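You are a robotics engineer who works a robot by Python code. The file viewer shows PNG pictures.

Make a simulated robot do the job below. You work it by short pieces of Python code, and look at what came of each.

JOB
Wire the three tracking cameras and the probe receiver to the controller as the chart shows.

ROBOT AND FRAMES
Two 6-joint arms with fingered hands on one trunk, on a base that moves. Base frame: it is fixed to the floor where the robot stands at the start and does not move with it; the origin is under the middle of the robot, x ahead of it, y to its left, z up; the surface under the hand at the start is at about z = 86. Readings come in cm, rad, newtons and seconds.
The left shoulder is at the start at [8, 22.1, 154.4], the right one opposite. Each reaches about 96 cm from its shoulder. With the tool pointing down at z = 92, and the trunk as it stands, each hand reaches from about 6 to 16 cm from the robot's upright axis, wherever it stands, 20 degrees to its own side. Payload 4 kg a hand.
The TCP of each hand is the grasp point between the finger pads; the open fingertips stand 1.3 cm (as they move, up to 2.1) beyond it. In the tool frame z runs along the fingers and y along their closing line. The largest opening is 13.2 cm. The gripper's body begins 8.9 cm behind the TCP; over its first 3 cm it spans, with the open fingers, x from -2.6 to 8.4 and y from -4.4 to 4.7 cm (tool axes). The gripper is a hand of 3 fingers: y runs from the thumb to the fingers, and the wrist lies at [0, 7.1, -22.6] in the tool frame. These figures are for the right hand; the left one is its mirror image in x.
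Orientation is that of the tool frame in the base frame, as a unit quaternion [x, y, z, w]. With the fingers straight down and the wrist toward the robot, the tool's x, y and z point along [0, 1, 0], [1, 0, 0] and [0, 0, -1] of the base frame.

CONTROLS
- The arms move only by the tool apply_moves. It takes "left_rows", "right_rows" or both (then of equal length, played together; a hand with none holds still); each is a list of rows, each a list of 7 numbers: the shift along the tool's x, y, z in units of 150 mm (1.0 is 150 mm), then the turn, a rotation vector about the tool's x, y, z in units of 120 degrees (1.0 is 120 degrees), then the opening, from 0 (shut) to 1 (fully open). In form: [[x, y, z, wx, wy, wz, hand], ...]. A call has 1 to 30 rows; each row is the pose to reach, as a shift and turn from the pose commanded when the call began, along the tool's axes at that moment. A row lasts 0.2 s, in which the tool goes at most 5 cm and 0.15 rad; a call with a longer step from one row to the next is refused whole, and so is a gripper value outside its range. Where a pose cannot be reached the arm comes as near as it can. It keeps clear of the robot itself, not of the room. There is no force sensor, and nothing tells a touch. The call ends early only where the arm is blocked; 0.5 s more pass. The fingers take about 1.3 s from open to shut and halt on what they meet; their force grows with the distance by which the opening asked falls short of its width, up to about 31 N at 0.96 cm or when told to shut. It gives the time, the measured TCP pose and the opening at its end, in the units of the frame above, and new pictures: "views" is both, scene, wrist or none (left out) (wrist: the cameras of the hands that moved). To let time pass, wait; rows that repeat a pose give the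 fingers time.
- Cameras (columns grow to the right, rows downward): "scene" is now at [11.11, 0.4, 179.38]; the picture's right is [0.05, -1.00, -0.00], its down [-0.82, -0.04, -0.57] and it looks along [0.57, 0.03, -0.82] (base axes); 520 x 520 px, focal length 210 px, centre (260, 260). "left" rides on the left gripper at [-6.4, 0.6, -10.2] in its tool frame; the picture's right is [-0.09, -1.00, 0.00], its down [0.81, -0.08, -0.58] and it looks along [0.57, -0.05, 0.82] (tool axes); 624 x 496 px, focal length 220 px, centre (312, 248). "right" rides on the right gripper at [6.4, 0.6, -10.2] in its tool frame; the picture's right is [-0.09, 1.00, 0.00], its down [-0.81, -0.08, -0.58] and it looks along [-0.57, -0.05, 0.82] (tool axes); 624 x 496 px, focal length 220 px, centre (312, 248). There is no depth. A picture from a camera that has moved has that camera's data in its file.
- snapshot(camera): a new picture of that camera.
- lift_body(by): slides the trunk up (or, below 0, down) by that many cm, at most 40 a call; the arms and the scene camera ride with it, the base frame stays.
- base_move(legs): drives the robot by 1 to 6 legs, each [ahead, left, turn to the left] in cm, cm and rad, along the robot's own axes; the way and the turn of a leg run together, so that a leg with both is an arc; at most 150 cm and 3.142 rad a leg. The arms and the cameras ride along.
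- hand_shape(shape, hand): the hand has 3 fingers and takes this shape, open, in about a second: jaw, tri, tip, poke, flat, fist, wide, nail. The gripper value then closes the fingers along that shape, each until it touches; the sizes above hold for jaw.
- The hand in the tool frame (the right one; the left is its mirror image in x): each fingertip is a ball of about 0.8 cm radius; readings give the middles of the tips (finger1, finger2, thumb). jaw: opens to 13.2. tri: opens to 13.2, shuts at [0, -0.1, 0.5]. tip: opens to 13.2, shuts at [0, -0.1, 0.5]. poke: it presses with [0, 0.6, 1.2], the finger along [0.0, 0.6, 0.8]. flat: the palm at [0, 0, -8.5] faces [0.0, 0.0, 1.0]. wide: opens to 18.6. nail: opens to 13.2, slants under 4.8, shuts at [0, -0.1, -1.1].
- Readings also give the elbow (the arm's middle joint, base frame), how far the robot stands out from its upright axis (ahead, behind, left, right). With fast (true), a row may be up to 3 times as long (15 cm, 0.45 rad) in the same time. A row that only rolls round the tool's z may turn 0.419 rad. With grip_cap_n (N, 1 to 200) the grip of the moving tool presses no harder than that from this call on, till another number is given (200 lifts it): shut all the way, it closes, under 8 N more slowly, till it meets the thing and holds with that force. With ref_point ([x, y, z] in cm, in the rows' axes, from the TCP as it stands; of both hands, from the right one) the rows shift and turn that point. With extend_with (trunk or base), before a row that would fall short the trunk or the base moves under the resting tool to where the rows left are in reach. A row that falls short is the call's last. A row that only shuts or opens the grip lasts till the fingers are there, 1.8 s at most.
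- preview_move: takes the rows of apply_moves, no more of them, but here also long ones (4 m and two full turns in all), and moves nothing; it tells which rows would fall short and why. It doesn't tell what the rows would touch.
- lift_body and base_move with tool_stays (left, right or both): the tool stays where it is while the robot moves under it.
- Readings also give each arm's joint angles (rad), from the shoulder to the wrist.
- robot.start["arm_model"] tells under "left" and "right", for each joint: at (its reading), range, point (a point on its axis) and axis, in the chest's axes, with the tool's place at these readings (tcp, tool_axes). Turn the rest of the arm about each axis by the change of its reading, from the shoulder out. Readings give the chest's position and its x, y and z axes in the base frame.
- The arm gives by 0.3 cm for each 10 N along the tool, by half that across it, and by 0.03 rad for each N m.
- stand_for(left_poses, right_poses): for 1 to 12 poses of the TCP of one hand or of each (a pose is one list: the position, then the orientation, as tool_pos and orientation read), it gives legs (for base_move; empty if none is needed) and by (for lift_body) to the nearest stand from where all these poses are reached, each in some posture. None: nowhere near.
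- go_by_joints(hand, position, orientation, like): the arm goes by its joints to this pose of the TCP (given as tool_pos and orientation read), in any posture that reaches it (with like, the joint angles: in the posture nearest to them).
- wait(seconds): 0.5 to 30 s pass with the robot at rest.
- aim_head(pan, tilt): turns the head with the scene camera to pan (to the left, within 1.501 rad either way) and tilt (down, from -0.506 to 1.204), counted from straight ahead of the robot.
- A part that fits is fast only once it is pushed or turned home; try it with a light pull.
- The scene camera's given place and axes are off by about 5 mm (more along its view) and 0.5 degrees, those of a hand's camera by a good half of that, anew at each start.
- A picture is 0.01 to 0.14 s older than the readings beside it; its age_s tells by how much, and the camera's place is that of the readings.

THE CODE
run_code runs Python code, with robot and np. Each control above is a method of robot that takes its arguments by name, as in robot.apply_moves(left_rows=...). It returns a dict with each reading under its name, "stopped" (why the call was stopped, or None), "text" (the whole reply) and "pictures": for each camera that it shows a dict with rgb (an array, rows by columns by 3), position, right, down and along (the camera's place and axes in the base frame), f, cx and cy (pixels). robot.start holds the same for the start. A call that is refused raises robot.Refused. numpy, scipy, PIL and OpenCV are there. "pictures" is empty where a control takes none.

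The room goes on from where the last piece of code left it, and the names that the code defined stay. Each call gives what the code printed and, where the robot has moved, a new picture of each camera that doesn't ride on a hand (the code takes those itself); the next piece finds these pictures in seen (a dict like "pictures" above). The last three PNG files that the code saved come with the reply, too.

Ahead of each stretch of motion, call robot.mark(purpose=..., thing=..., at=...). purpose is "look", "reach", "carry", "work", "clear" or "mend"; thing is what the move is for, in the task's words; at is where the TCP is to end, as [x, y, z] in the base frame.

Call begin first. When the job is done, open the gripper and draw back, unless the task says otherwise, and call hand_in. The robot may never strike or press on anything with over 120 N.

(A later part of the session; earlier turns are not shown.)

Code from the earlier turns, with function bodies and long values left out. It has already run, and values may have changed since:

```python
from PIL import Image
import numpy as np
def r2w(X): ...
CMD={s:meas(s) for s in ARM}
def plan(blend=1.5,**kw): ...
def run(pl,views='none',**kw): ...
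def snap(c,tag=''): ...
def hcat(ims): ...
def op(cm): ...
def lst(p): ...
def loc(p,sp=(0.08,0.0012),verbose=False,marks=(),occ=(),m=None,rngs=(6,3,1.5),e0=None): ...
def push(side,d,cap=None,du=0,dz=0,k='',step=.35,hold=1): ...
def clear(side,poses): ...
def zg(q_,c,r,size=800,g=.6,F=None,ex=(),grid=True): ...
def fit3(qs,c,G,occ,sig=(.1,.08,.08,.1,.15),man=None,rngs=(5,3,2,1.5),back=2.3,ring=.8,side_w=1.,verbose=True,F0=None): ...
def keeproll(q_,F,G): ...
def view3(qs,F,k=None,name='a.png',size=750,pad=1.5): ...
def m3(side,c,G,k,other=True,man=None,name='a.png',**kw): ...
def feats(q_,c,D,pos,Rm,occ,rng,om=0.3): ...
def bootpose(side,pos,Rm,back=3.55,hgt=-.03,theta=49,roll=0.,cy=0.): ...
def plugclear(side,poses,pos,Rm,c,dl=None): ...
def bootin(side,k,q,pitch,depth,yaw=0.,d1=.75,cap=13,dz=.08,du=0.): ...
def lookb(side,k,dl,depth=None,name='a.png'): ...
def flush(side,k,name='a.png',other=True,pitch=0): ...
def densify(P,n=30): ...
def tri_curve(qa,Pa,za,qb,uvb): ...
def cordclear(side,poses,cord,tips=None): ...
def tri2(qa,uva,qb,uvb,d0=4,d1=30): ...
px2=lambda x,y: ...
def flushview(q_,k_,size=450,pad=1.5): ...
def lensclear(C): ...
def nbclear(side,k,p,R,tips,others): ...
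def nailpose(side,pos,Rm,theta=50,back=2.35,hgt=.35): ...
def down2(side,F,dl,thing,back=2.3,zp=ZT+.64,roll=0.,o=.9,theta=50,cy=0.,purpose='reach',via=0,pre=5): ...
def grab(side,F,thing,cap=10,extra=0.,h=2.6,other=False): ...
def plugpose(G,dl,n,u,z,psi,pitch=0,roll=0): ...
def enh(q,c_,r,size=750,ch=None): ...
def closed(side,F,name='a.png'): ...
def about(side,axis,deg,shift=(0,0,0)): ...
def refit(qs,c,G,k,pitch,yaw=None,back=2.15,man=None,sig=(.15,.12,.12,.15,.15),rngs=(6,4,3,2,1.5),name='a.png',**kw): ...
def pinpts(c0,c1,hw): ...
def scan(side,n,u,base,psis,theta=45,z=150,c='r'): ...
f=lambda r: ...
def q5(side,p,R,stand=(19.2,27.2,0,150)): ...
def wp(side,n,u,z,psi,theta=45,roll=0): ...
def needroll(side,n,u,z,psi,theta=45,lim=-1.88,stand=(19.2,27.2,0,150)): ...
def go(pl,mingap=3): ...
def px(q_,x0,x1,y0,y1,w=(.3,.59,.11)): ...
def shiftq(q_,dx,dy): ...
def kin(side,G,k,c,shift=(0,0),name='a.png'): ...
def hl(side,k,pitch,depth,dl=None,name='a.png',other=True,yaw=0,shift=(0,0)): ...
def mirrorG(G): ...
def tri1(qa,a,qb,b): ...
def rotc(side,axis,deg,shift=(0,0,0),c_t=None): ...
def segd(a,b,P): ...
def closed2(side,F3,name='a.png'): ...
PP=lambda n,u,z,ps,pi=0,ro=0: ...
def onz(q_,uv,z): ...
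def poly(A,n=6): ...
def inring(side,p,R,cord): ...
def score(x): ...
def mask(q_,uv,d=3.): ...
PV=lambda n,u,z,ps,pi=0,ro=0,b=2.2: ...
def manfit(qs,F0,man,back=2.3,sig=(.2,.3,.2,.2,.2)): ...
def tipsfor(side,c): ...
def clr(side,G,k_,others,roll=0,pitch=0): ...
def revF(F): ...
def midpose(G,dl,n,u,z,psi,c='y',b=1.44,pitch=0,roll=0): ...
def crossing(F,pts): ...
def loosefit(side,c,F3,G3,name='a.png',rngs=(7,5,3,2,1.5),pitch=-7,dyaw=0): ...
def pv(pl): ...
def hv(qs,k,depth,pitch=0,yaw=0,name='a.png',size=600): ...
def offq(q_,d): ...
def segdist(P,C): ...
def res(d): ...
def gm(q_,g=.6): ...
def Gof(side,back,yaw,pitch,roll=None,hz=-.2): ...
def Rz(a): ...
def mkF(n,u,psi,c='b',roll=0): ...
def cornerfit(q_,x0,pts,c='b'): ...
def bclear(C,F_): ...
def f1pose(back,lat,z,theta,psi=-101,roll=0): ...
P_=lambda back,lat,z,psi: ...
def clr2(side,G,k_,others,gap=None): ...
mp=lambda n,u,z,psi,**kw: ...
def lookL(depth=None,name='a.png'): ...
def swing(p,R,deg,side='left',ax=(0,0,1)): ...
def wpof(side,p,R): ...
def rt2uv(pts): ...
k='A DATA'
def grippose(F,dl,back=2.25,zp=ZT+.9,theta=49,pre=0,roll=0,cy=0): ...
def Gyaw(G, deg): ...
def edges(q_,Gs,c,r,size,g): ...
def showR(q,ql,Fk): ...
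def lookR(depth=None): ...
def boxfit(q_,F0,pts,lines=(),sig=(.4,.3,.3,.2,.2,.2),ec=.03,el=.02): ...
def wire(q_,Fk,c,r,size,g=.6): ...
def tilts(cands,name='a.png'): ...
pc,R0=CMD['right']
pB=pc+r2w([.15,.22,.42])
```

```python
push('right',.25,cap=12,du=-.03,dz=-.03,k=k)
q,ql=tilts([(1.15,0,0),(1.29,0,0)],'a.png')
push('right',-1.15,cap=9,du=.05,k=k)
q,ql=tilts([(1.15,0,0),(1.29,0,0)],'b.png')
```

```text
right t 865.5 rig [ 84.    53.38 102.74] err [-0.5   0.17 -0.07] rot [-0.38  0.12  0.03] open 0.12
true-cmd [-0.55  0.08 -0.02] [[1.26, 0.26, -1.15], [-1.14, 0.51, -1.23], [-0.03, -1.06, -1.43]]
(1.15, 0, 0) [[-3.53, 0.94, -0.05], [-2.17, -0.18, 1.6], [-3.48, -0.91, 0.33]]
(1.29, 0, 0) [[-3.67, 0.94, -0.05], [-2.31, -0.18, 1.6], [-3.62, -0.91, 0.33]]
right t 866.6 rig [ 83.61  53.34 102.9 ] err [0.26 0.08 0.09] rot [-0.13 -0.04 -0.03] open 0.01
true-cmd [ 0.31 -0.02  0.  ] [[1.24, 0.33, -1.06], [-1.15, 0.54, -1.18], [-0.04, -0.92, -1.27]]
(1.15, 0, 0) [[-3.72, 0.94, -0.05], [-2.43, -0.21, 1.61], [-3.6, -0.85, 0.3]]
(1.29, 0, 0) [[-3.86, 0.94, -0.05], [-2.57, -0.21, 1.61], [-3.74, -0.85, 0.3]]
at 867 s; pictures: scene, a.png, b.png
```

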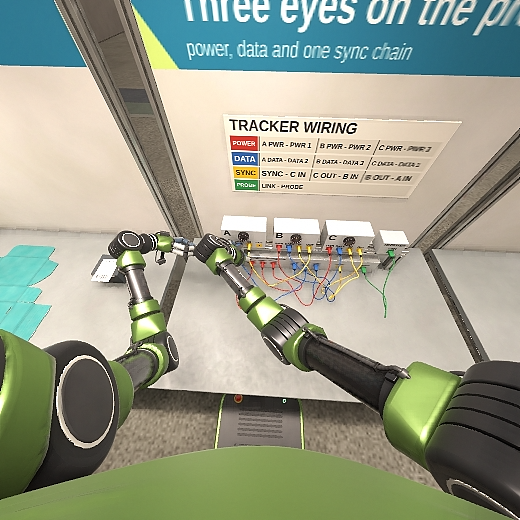

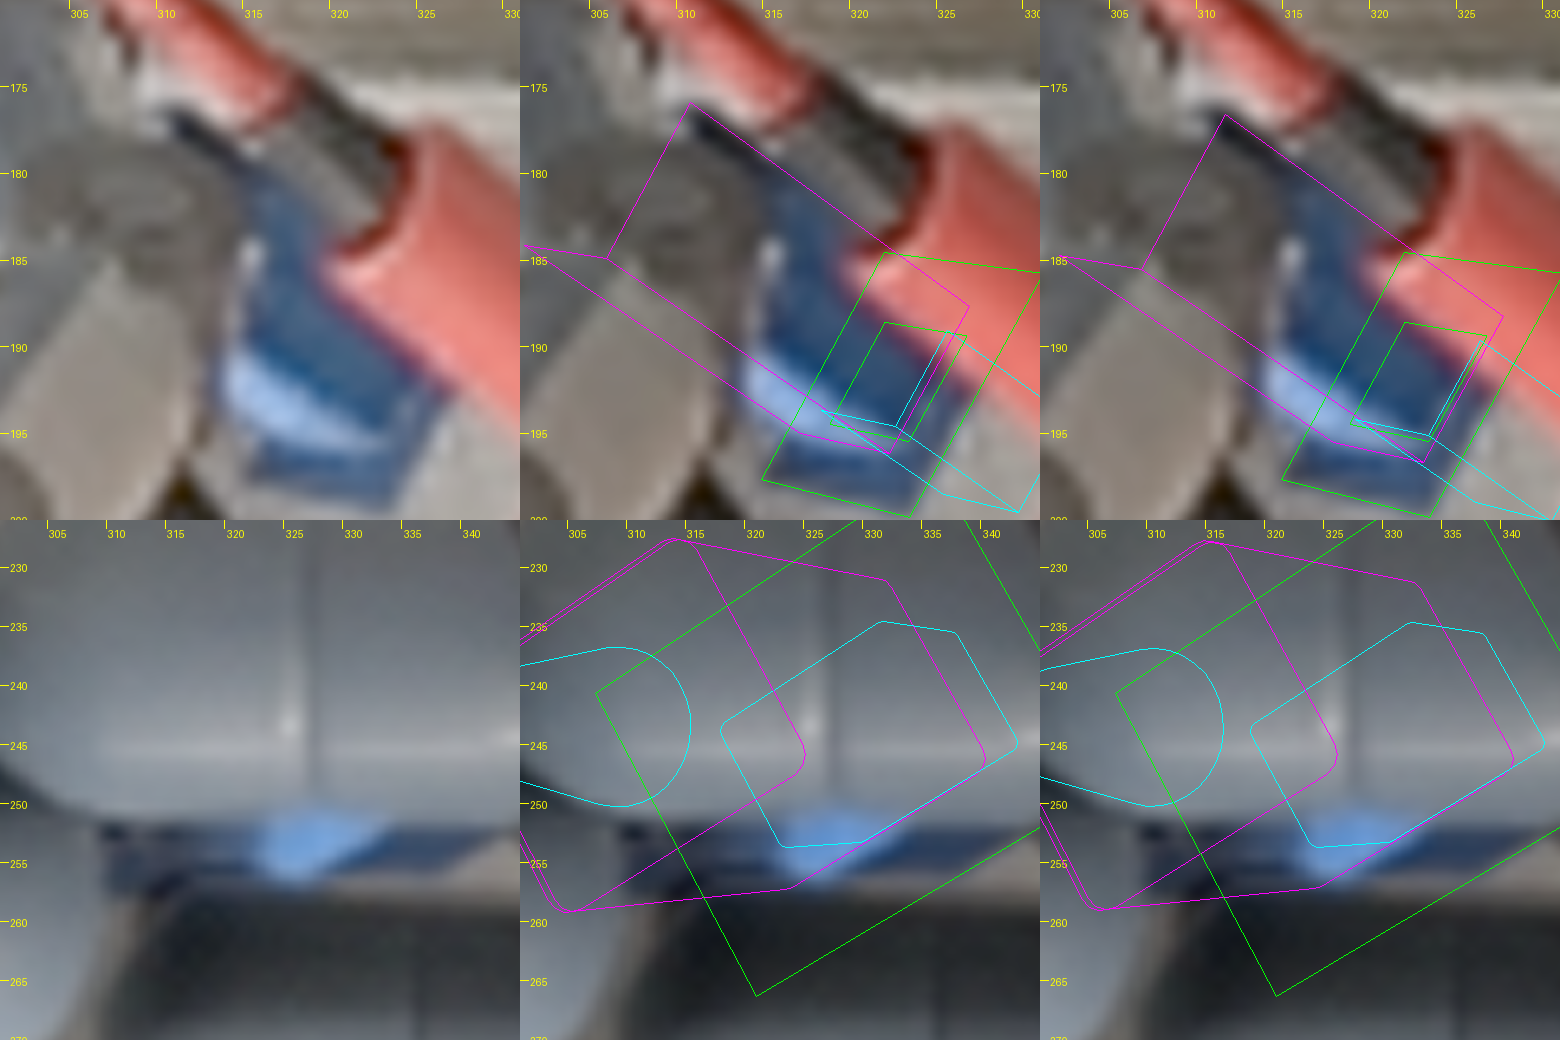

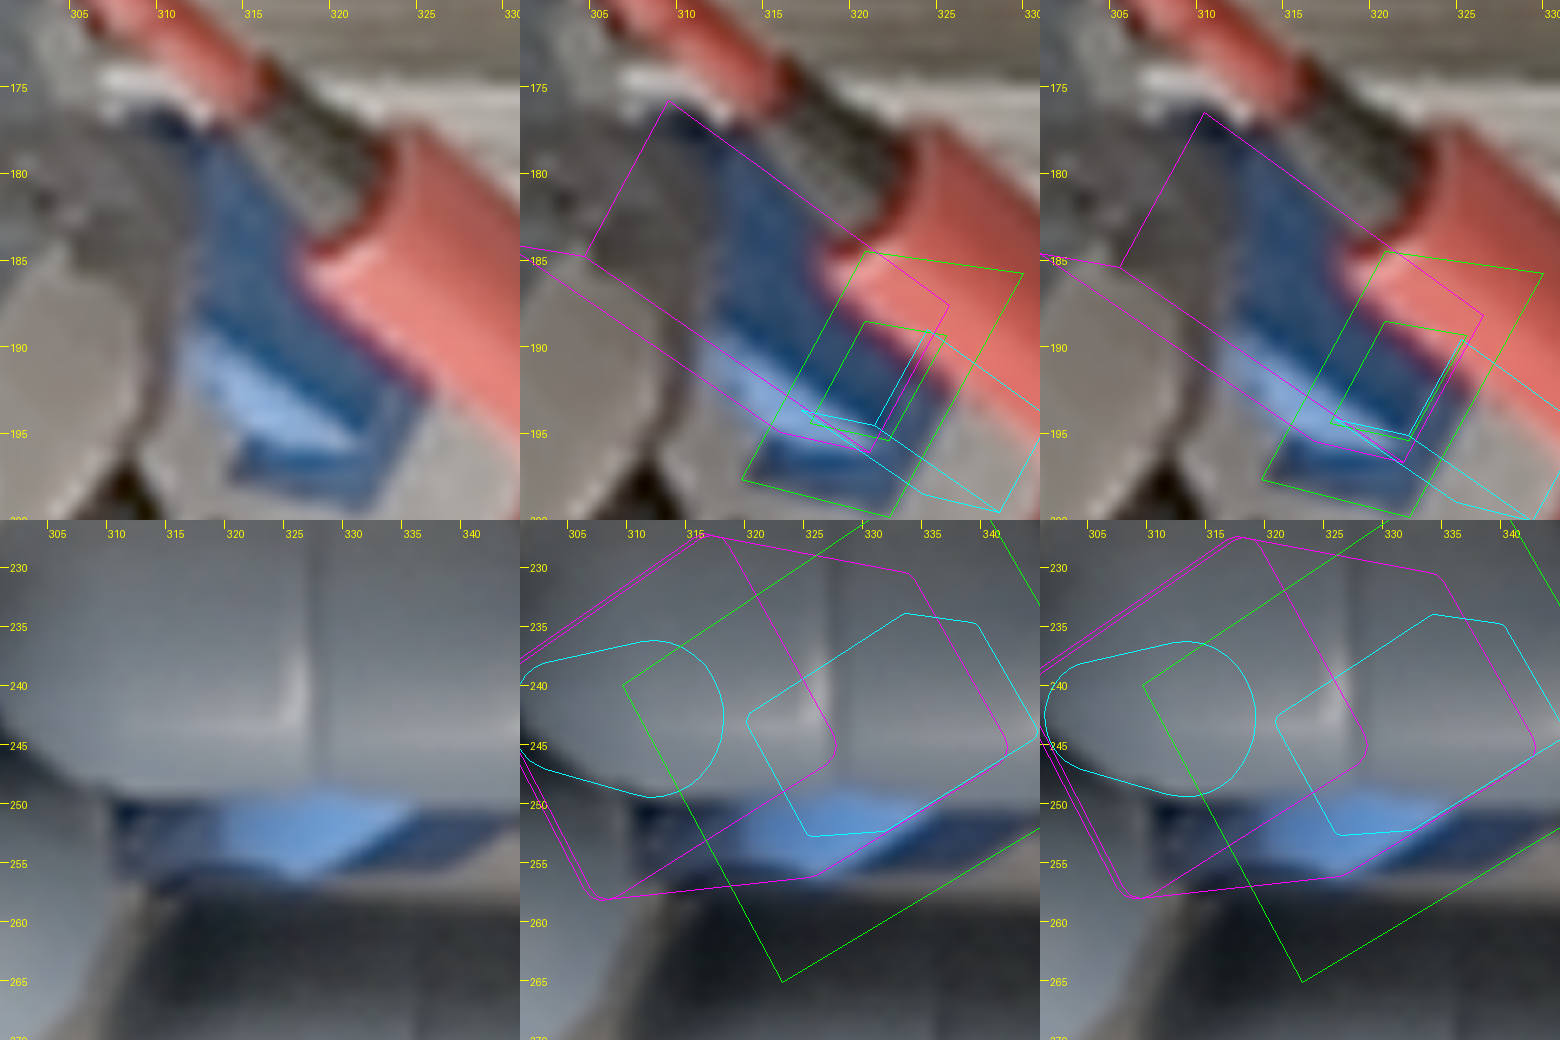

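```python
p0,R0=CMD['right']; print(wpof('right',p0,R0))
w=[(p0+r2w([.2,0,0]),R0,op(1.2),.5),(p0+r2w([-1.2,0,1.3]),R0,op(1.3),.35),(*wp('right',76,52.5,107,8,51),op(2.5),.6),(*wp('right',68,48,109,27,53),op(4),.7)]
pl=plan(blend=1,right=w)
robot.mark(purpose='clear',thing='plug in A DATA',at=lst(w[-1][0]))
if go(pl):
    q=loc(snap('right'),sp=(.15,.002)); ql=loc(snap('left'),sp=(.15,.002))
    hcat([flushview(ql,kk,330) for kk in ('A PWR','A DATA','A IN','PWR 1','PWR 2')]).save('a.png')
    hcat([Image.fromarray(q['rgb']).resize((936,744)),Image.fromarray(ql['rgb']).resize((936,744))]).save('b.png')
```

```text
[ 82.4  53.6 103.   -2.9  48.1   5.4]
right rows 10 min margin [1.01 1.21 0.54 2.01 0.1  2.32] max step 0.15 end q [-0.86  0.06  0.    2.03 -0.81 -1.78 -0.68]
arm gap 6.5
right t 869.6 rig [ 69.18  48.04 109.15] err [ 0.21 -0.1   0.18] rot [-0.23 -0.33 -0.14] open 3.96
at 870 s; pictures: scene, a.png, b.png
```

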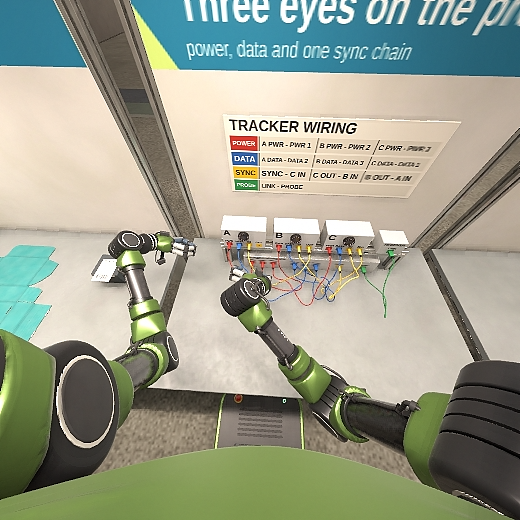

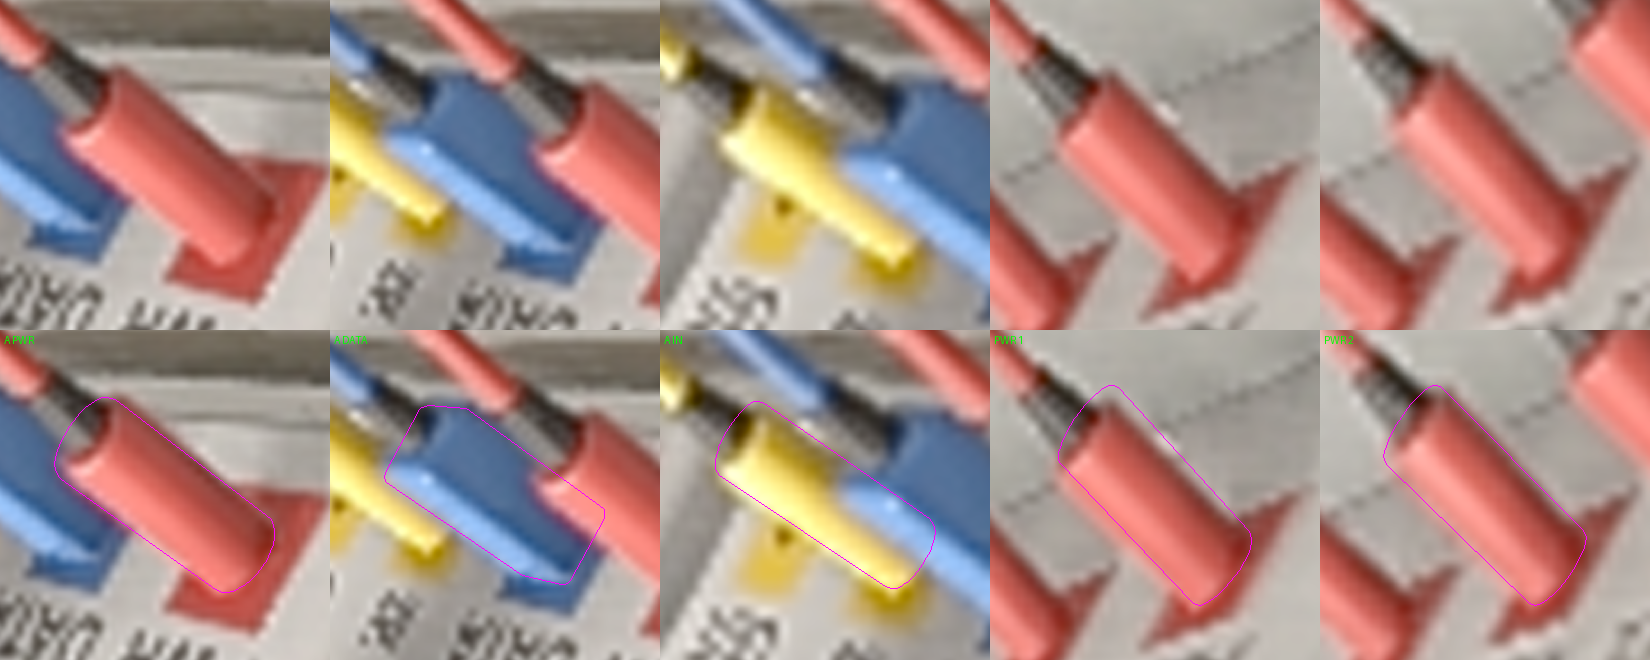

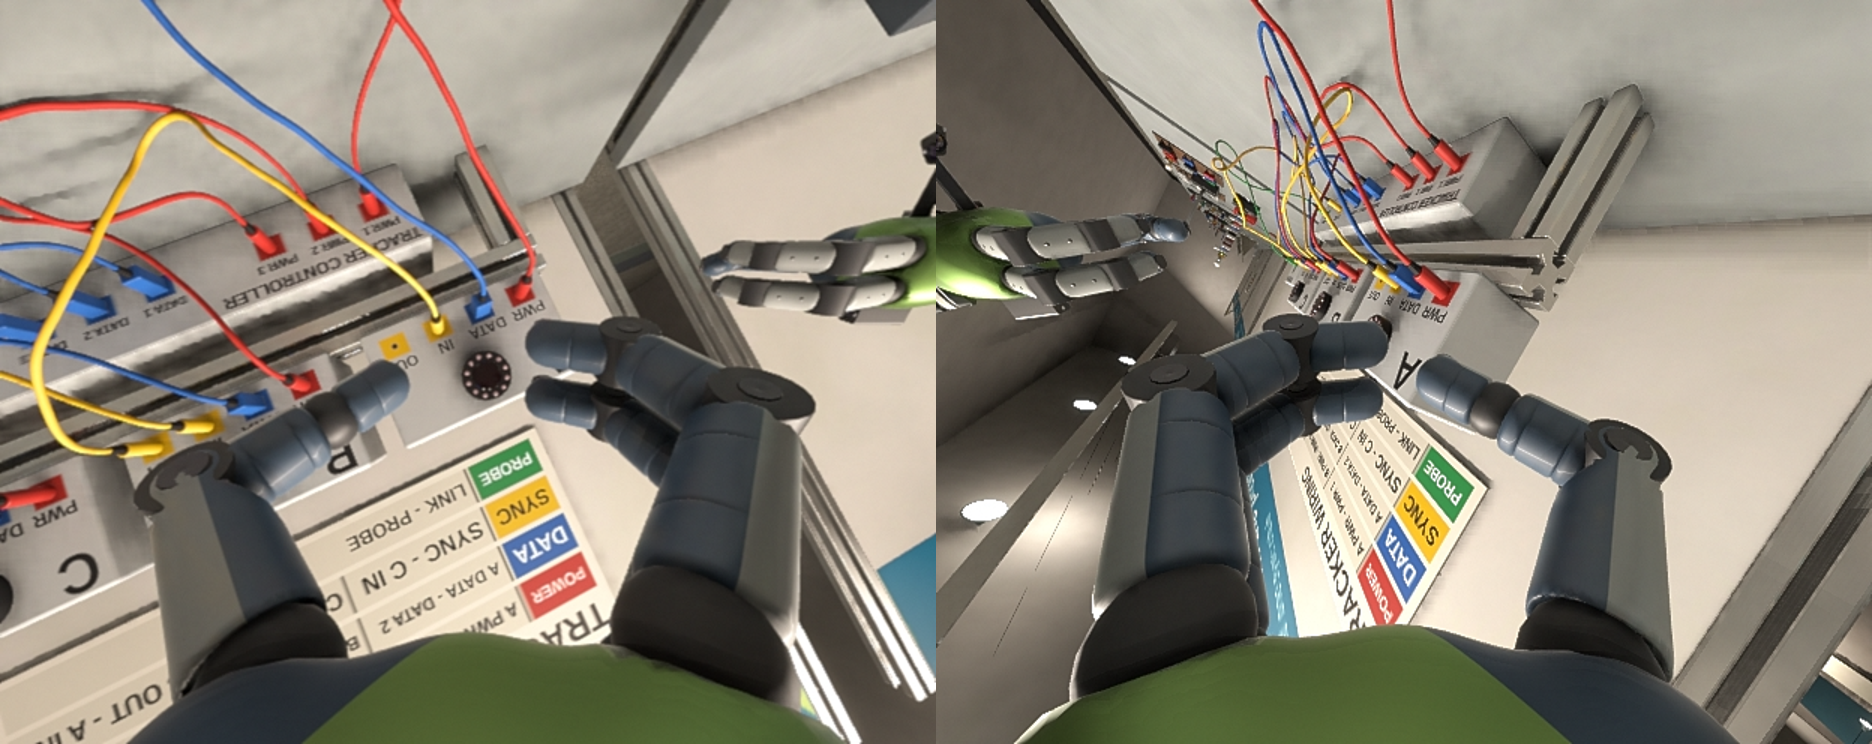

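```python
hcat([flushview(q,kk,280) for kk in ('A DATA','A IN','B PWR','B DATA','B IN','B OUT')]).save('a.png')
hcat([flushview(q,kk,280) for kk in ('PWR 1','PWR 2','PWR 3','DATA 1','DATA 2','C PWR')]).save('b.png')
```

```text
at 870 s; pictures: a.png, b.png
```

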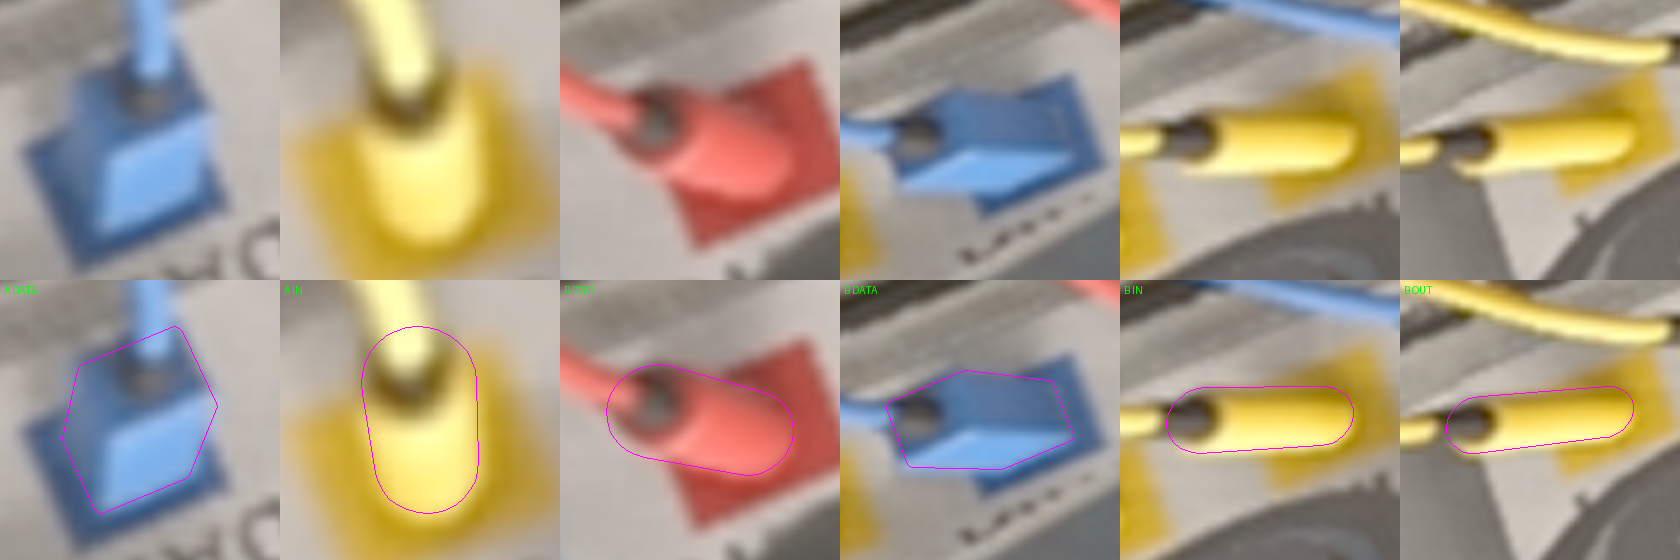

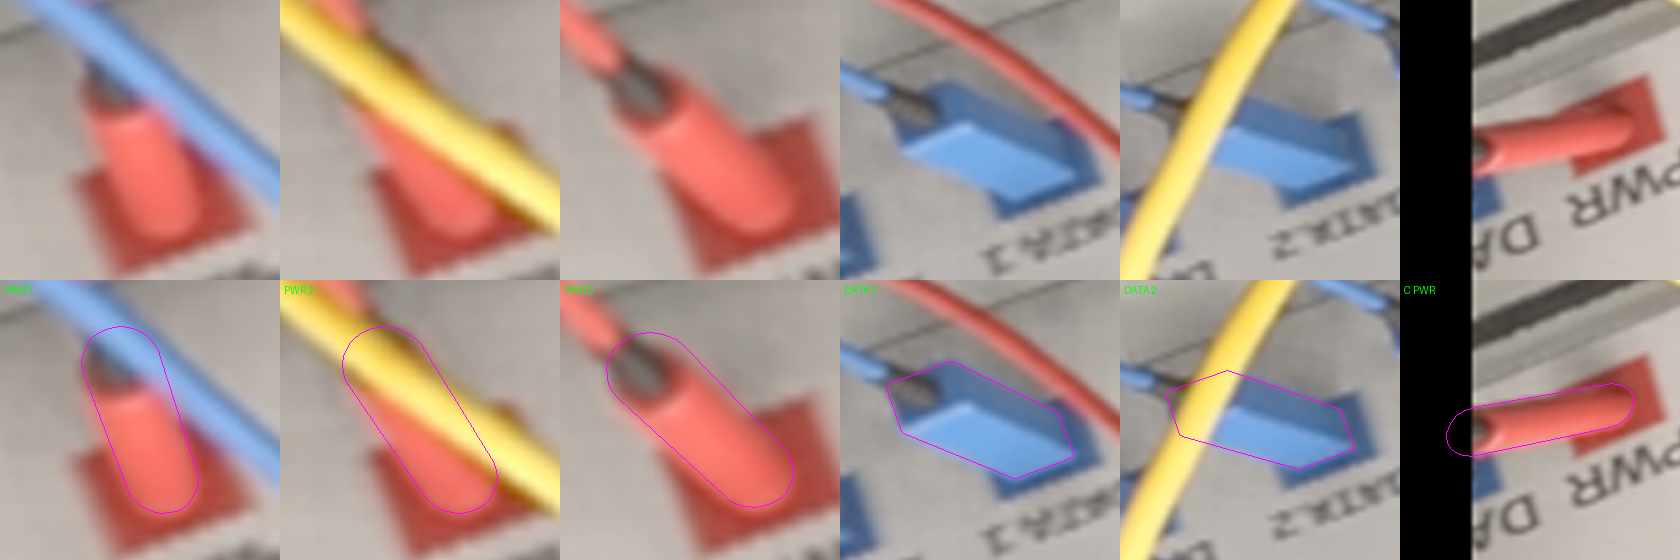

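```python
wr=[(*wp('right',70.5,24,111,31,52),op(8),.9),(*wp('right',69,2,112,33,52),1.,.9),(*wp('right',66,-7,113,30,52),1.,.8)]
wl=[(*wp('left',71,69,111,-70,58),op(4),.5),(*wp('left',65,68,114,-58,55),1.,.5)]
pl=plan(blend=1.5,right=wr,left=wl); print(clear('right',pl['right'][::3]),clear('left',pl['left'][::3]))
robot.mark(purpose='clear',thing='the wired tracking cameras and probe receiver',at=lst(wr[-1][0]))
if go(pl):
    q=loc(snap('right'),sp=(.15,.002),verbose=True); ql=loc(snap('left'),sp=(.15,.002)); qs_=loc(snap('scene'),sp=(.1,.001),rngs=(2,1.5))
    hcat([flushview(q,kk,225) for kk in ('C PWR','C DATA','C IN','C OUT','LINK','PROBE','SYNC','DATA 3')]).save('a.png')
    hcat([Image.fromarray(q['rgb']).resize((936,744)),Image.fromarray(ql['rgb']).resize((936,744))]).save('b.png')
    zg(qs_,np.array([313,262]),105,1400,g=1,grid=False).save('c.png')
```

```text
('max n', [69.8, 71.1, 72.5, 72.3, 71.9, 69.0], 'min z', [21.75, 22.33, 22.92, 23.04, 23.11, 23.97]) ('max n', [82.9, 78.5, 75.6, 74.3, 72.9, 71.5], 'min z', [21.71, 23.02, 23.83, 24.2, 24.58, 24.95])
right rows 17 min margin [0.99 0.97 0.2  2.06 0.24 0.93] max step 0.14 end q [ 0.87  0.06  0.    2.17  0.29 -1.48 -2.07]
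left rows 17 min margin [1.33 1.04 0.19 2.12 0.47 0.52] max step 0.09 end q [ 0.54 -0.12  0.    2.37  0.44 -1.53 -2.16]
arm gap 15.8
right t 874.3 rig [ 67.16  -6.79 112.86] err [ 0.2   0.01 -0.09] rot [0.06 0.04 0.22] open 13.18
left t 874.3 rig [ 65.75  67.4  113.83] err [-0.    0.02 -0.17] rot [-0.26  0.11 -0.24] open 13.19
loc right 756 21 pts 511 e [0.13 0.18 0.21] [-0.03  0.17  0.12] sd [0.034 0.019 0.029] bias -0.28 rms 0.34
at 874 s; pictures: scene, a.png, b.png, c.png
```

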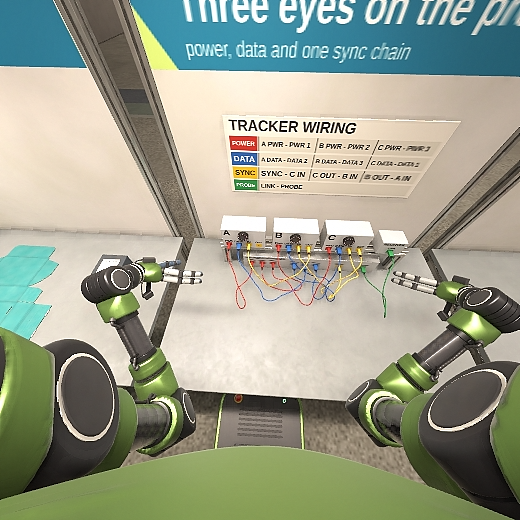

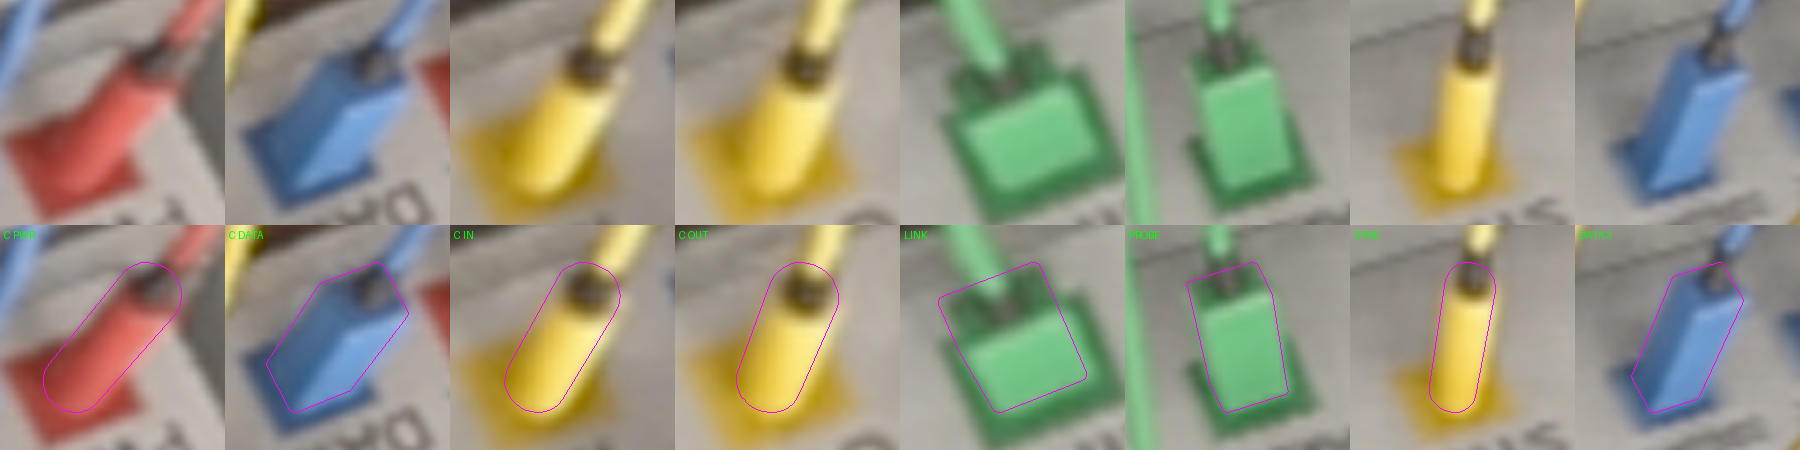

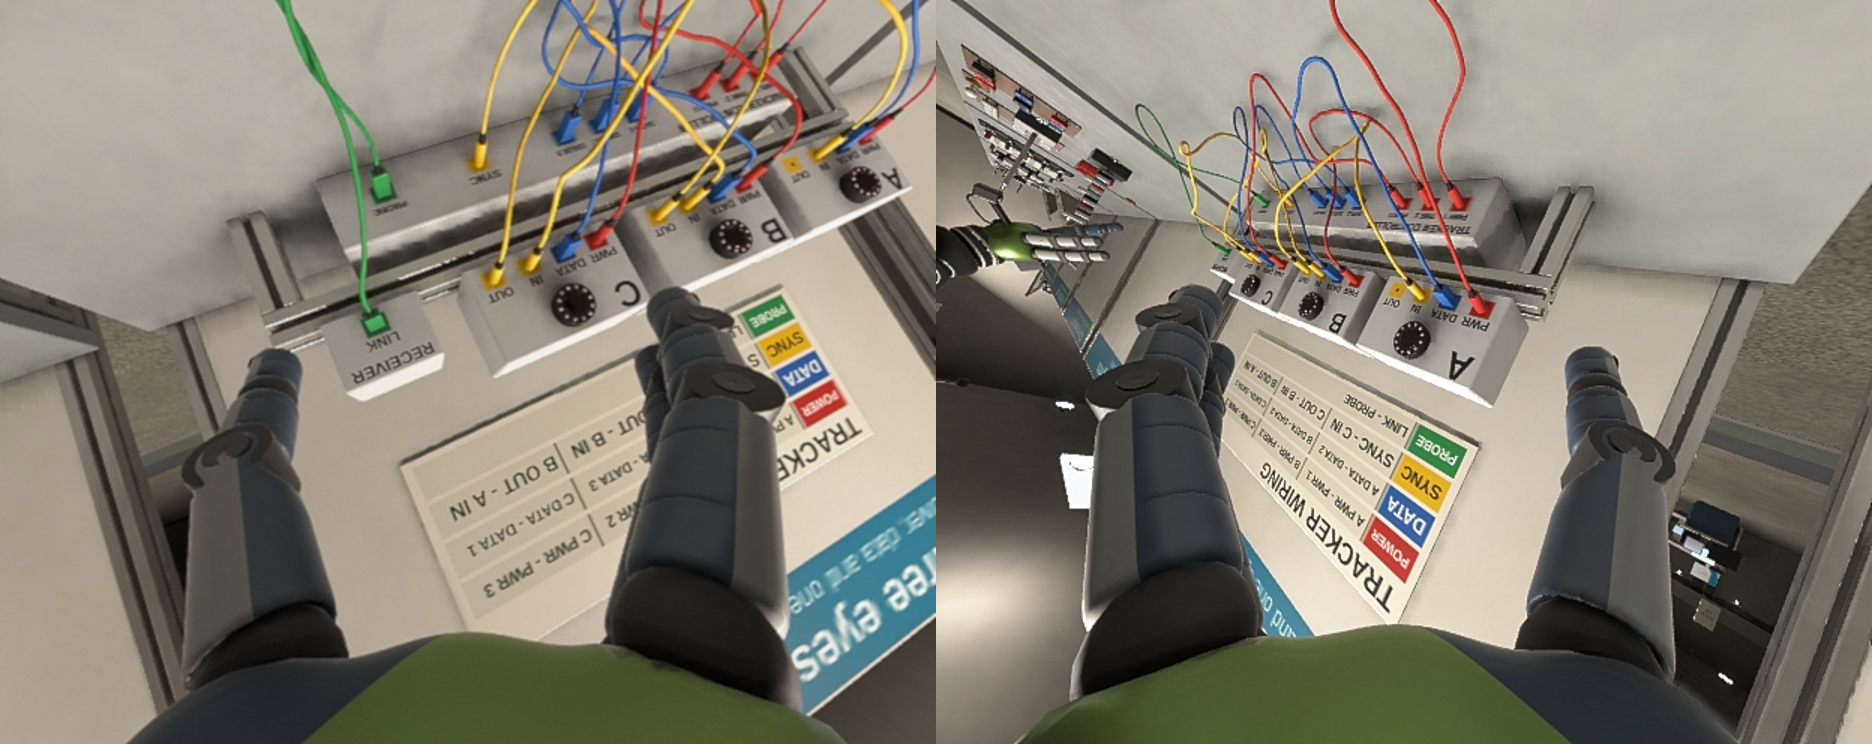

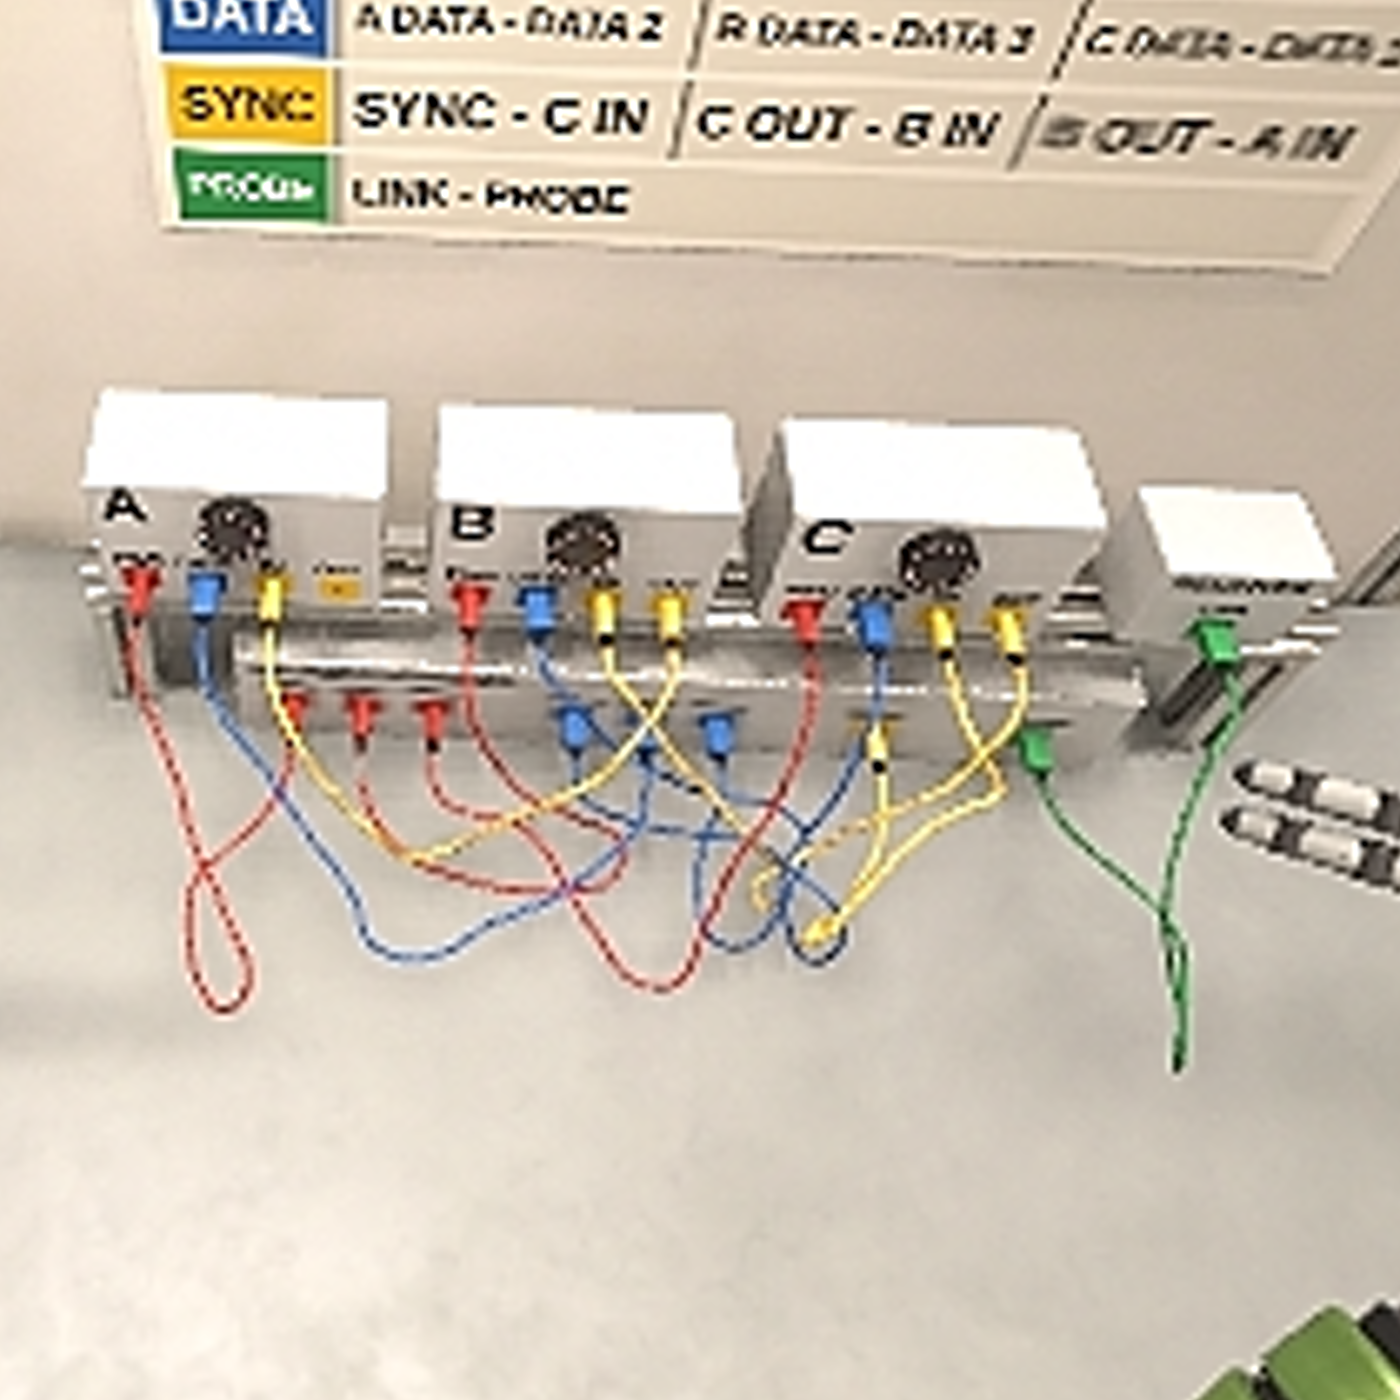

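Request:
hand_in()

```text
Handed in.
```

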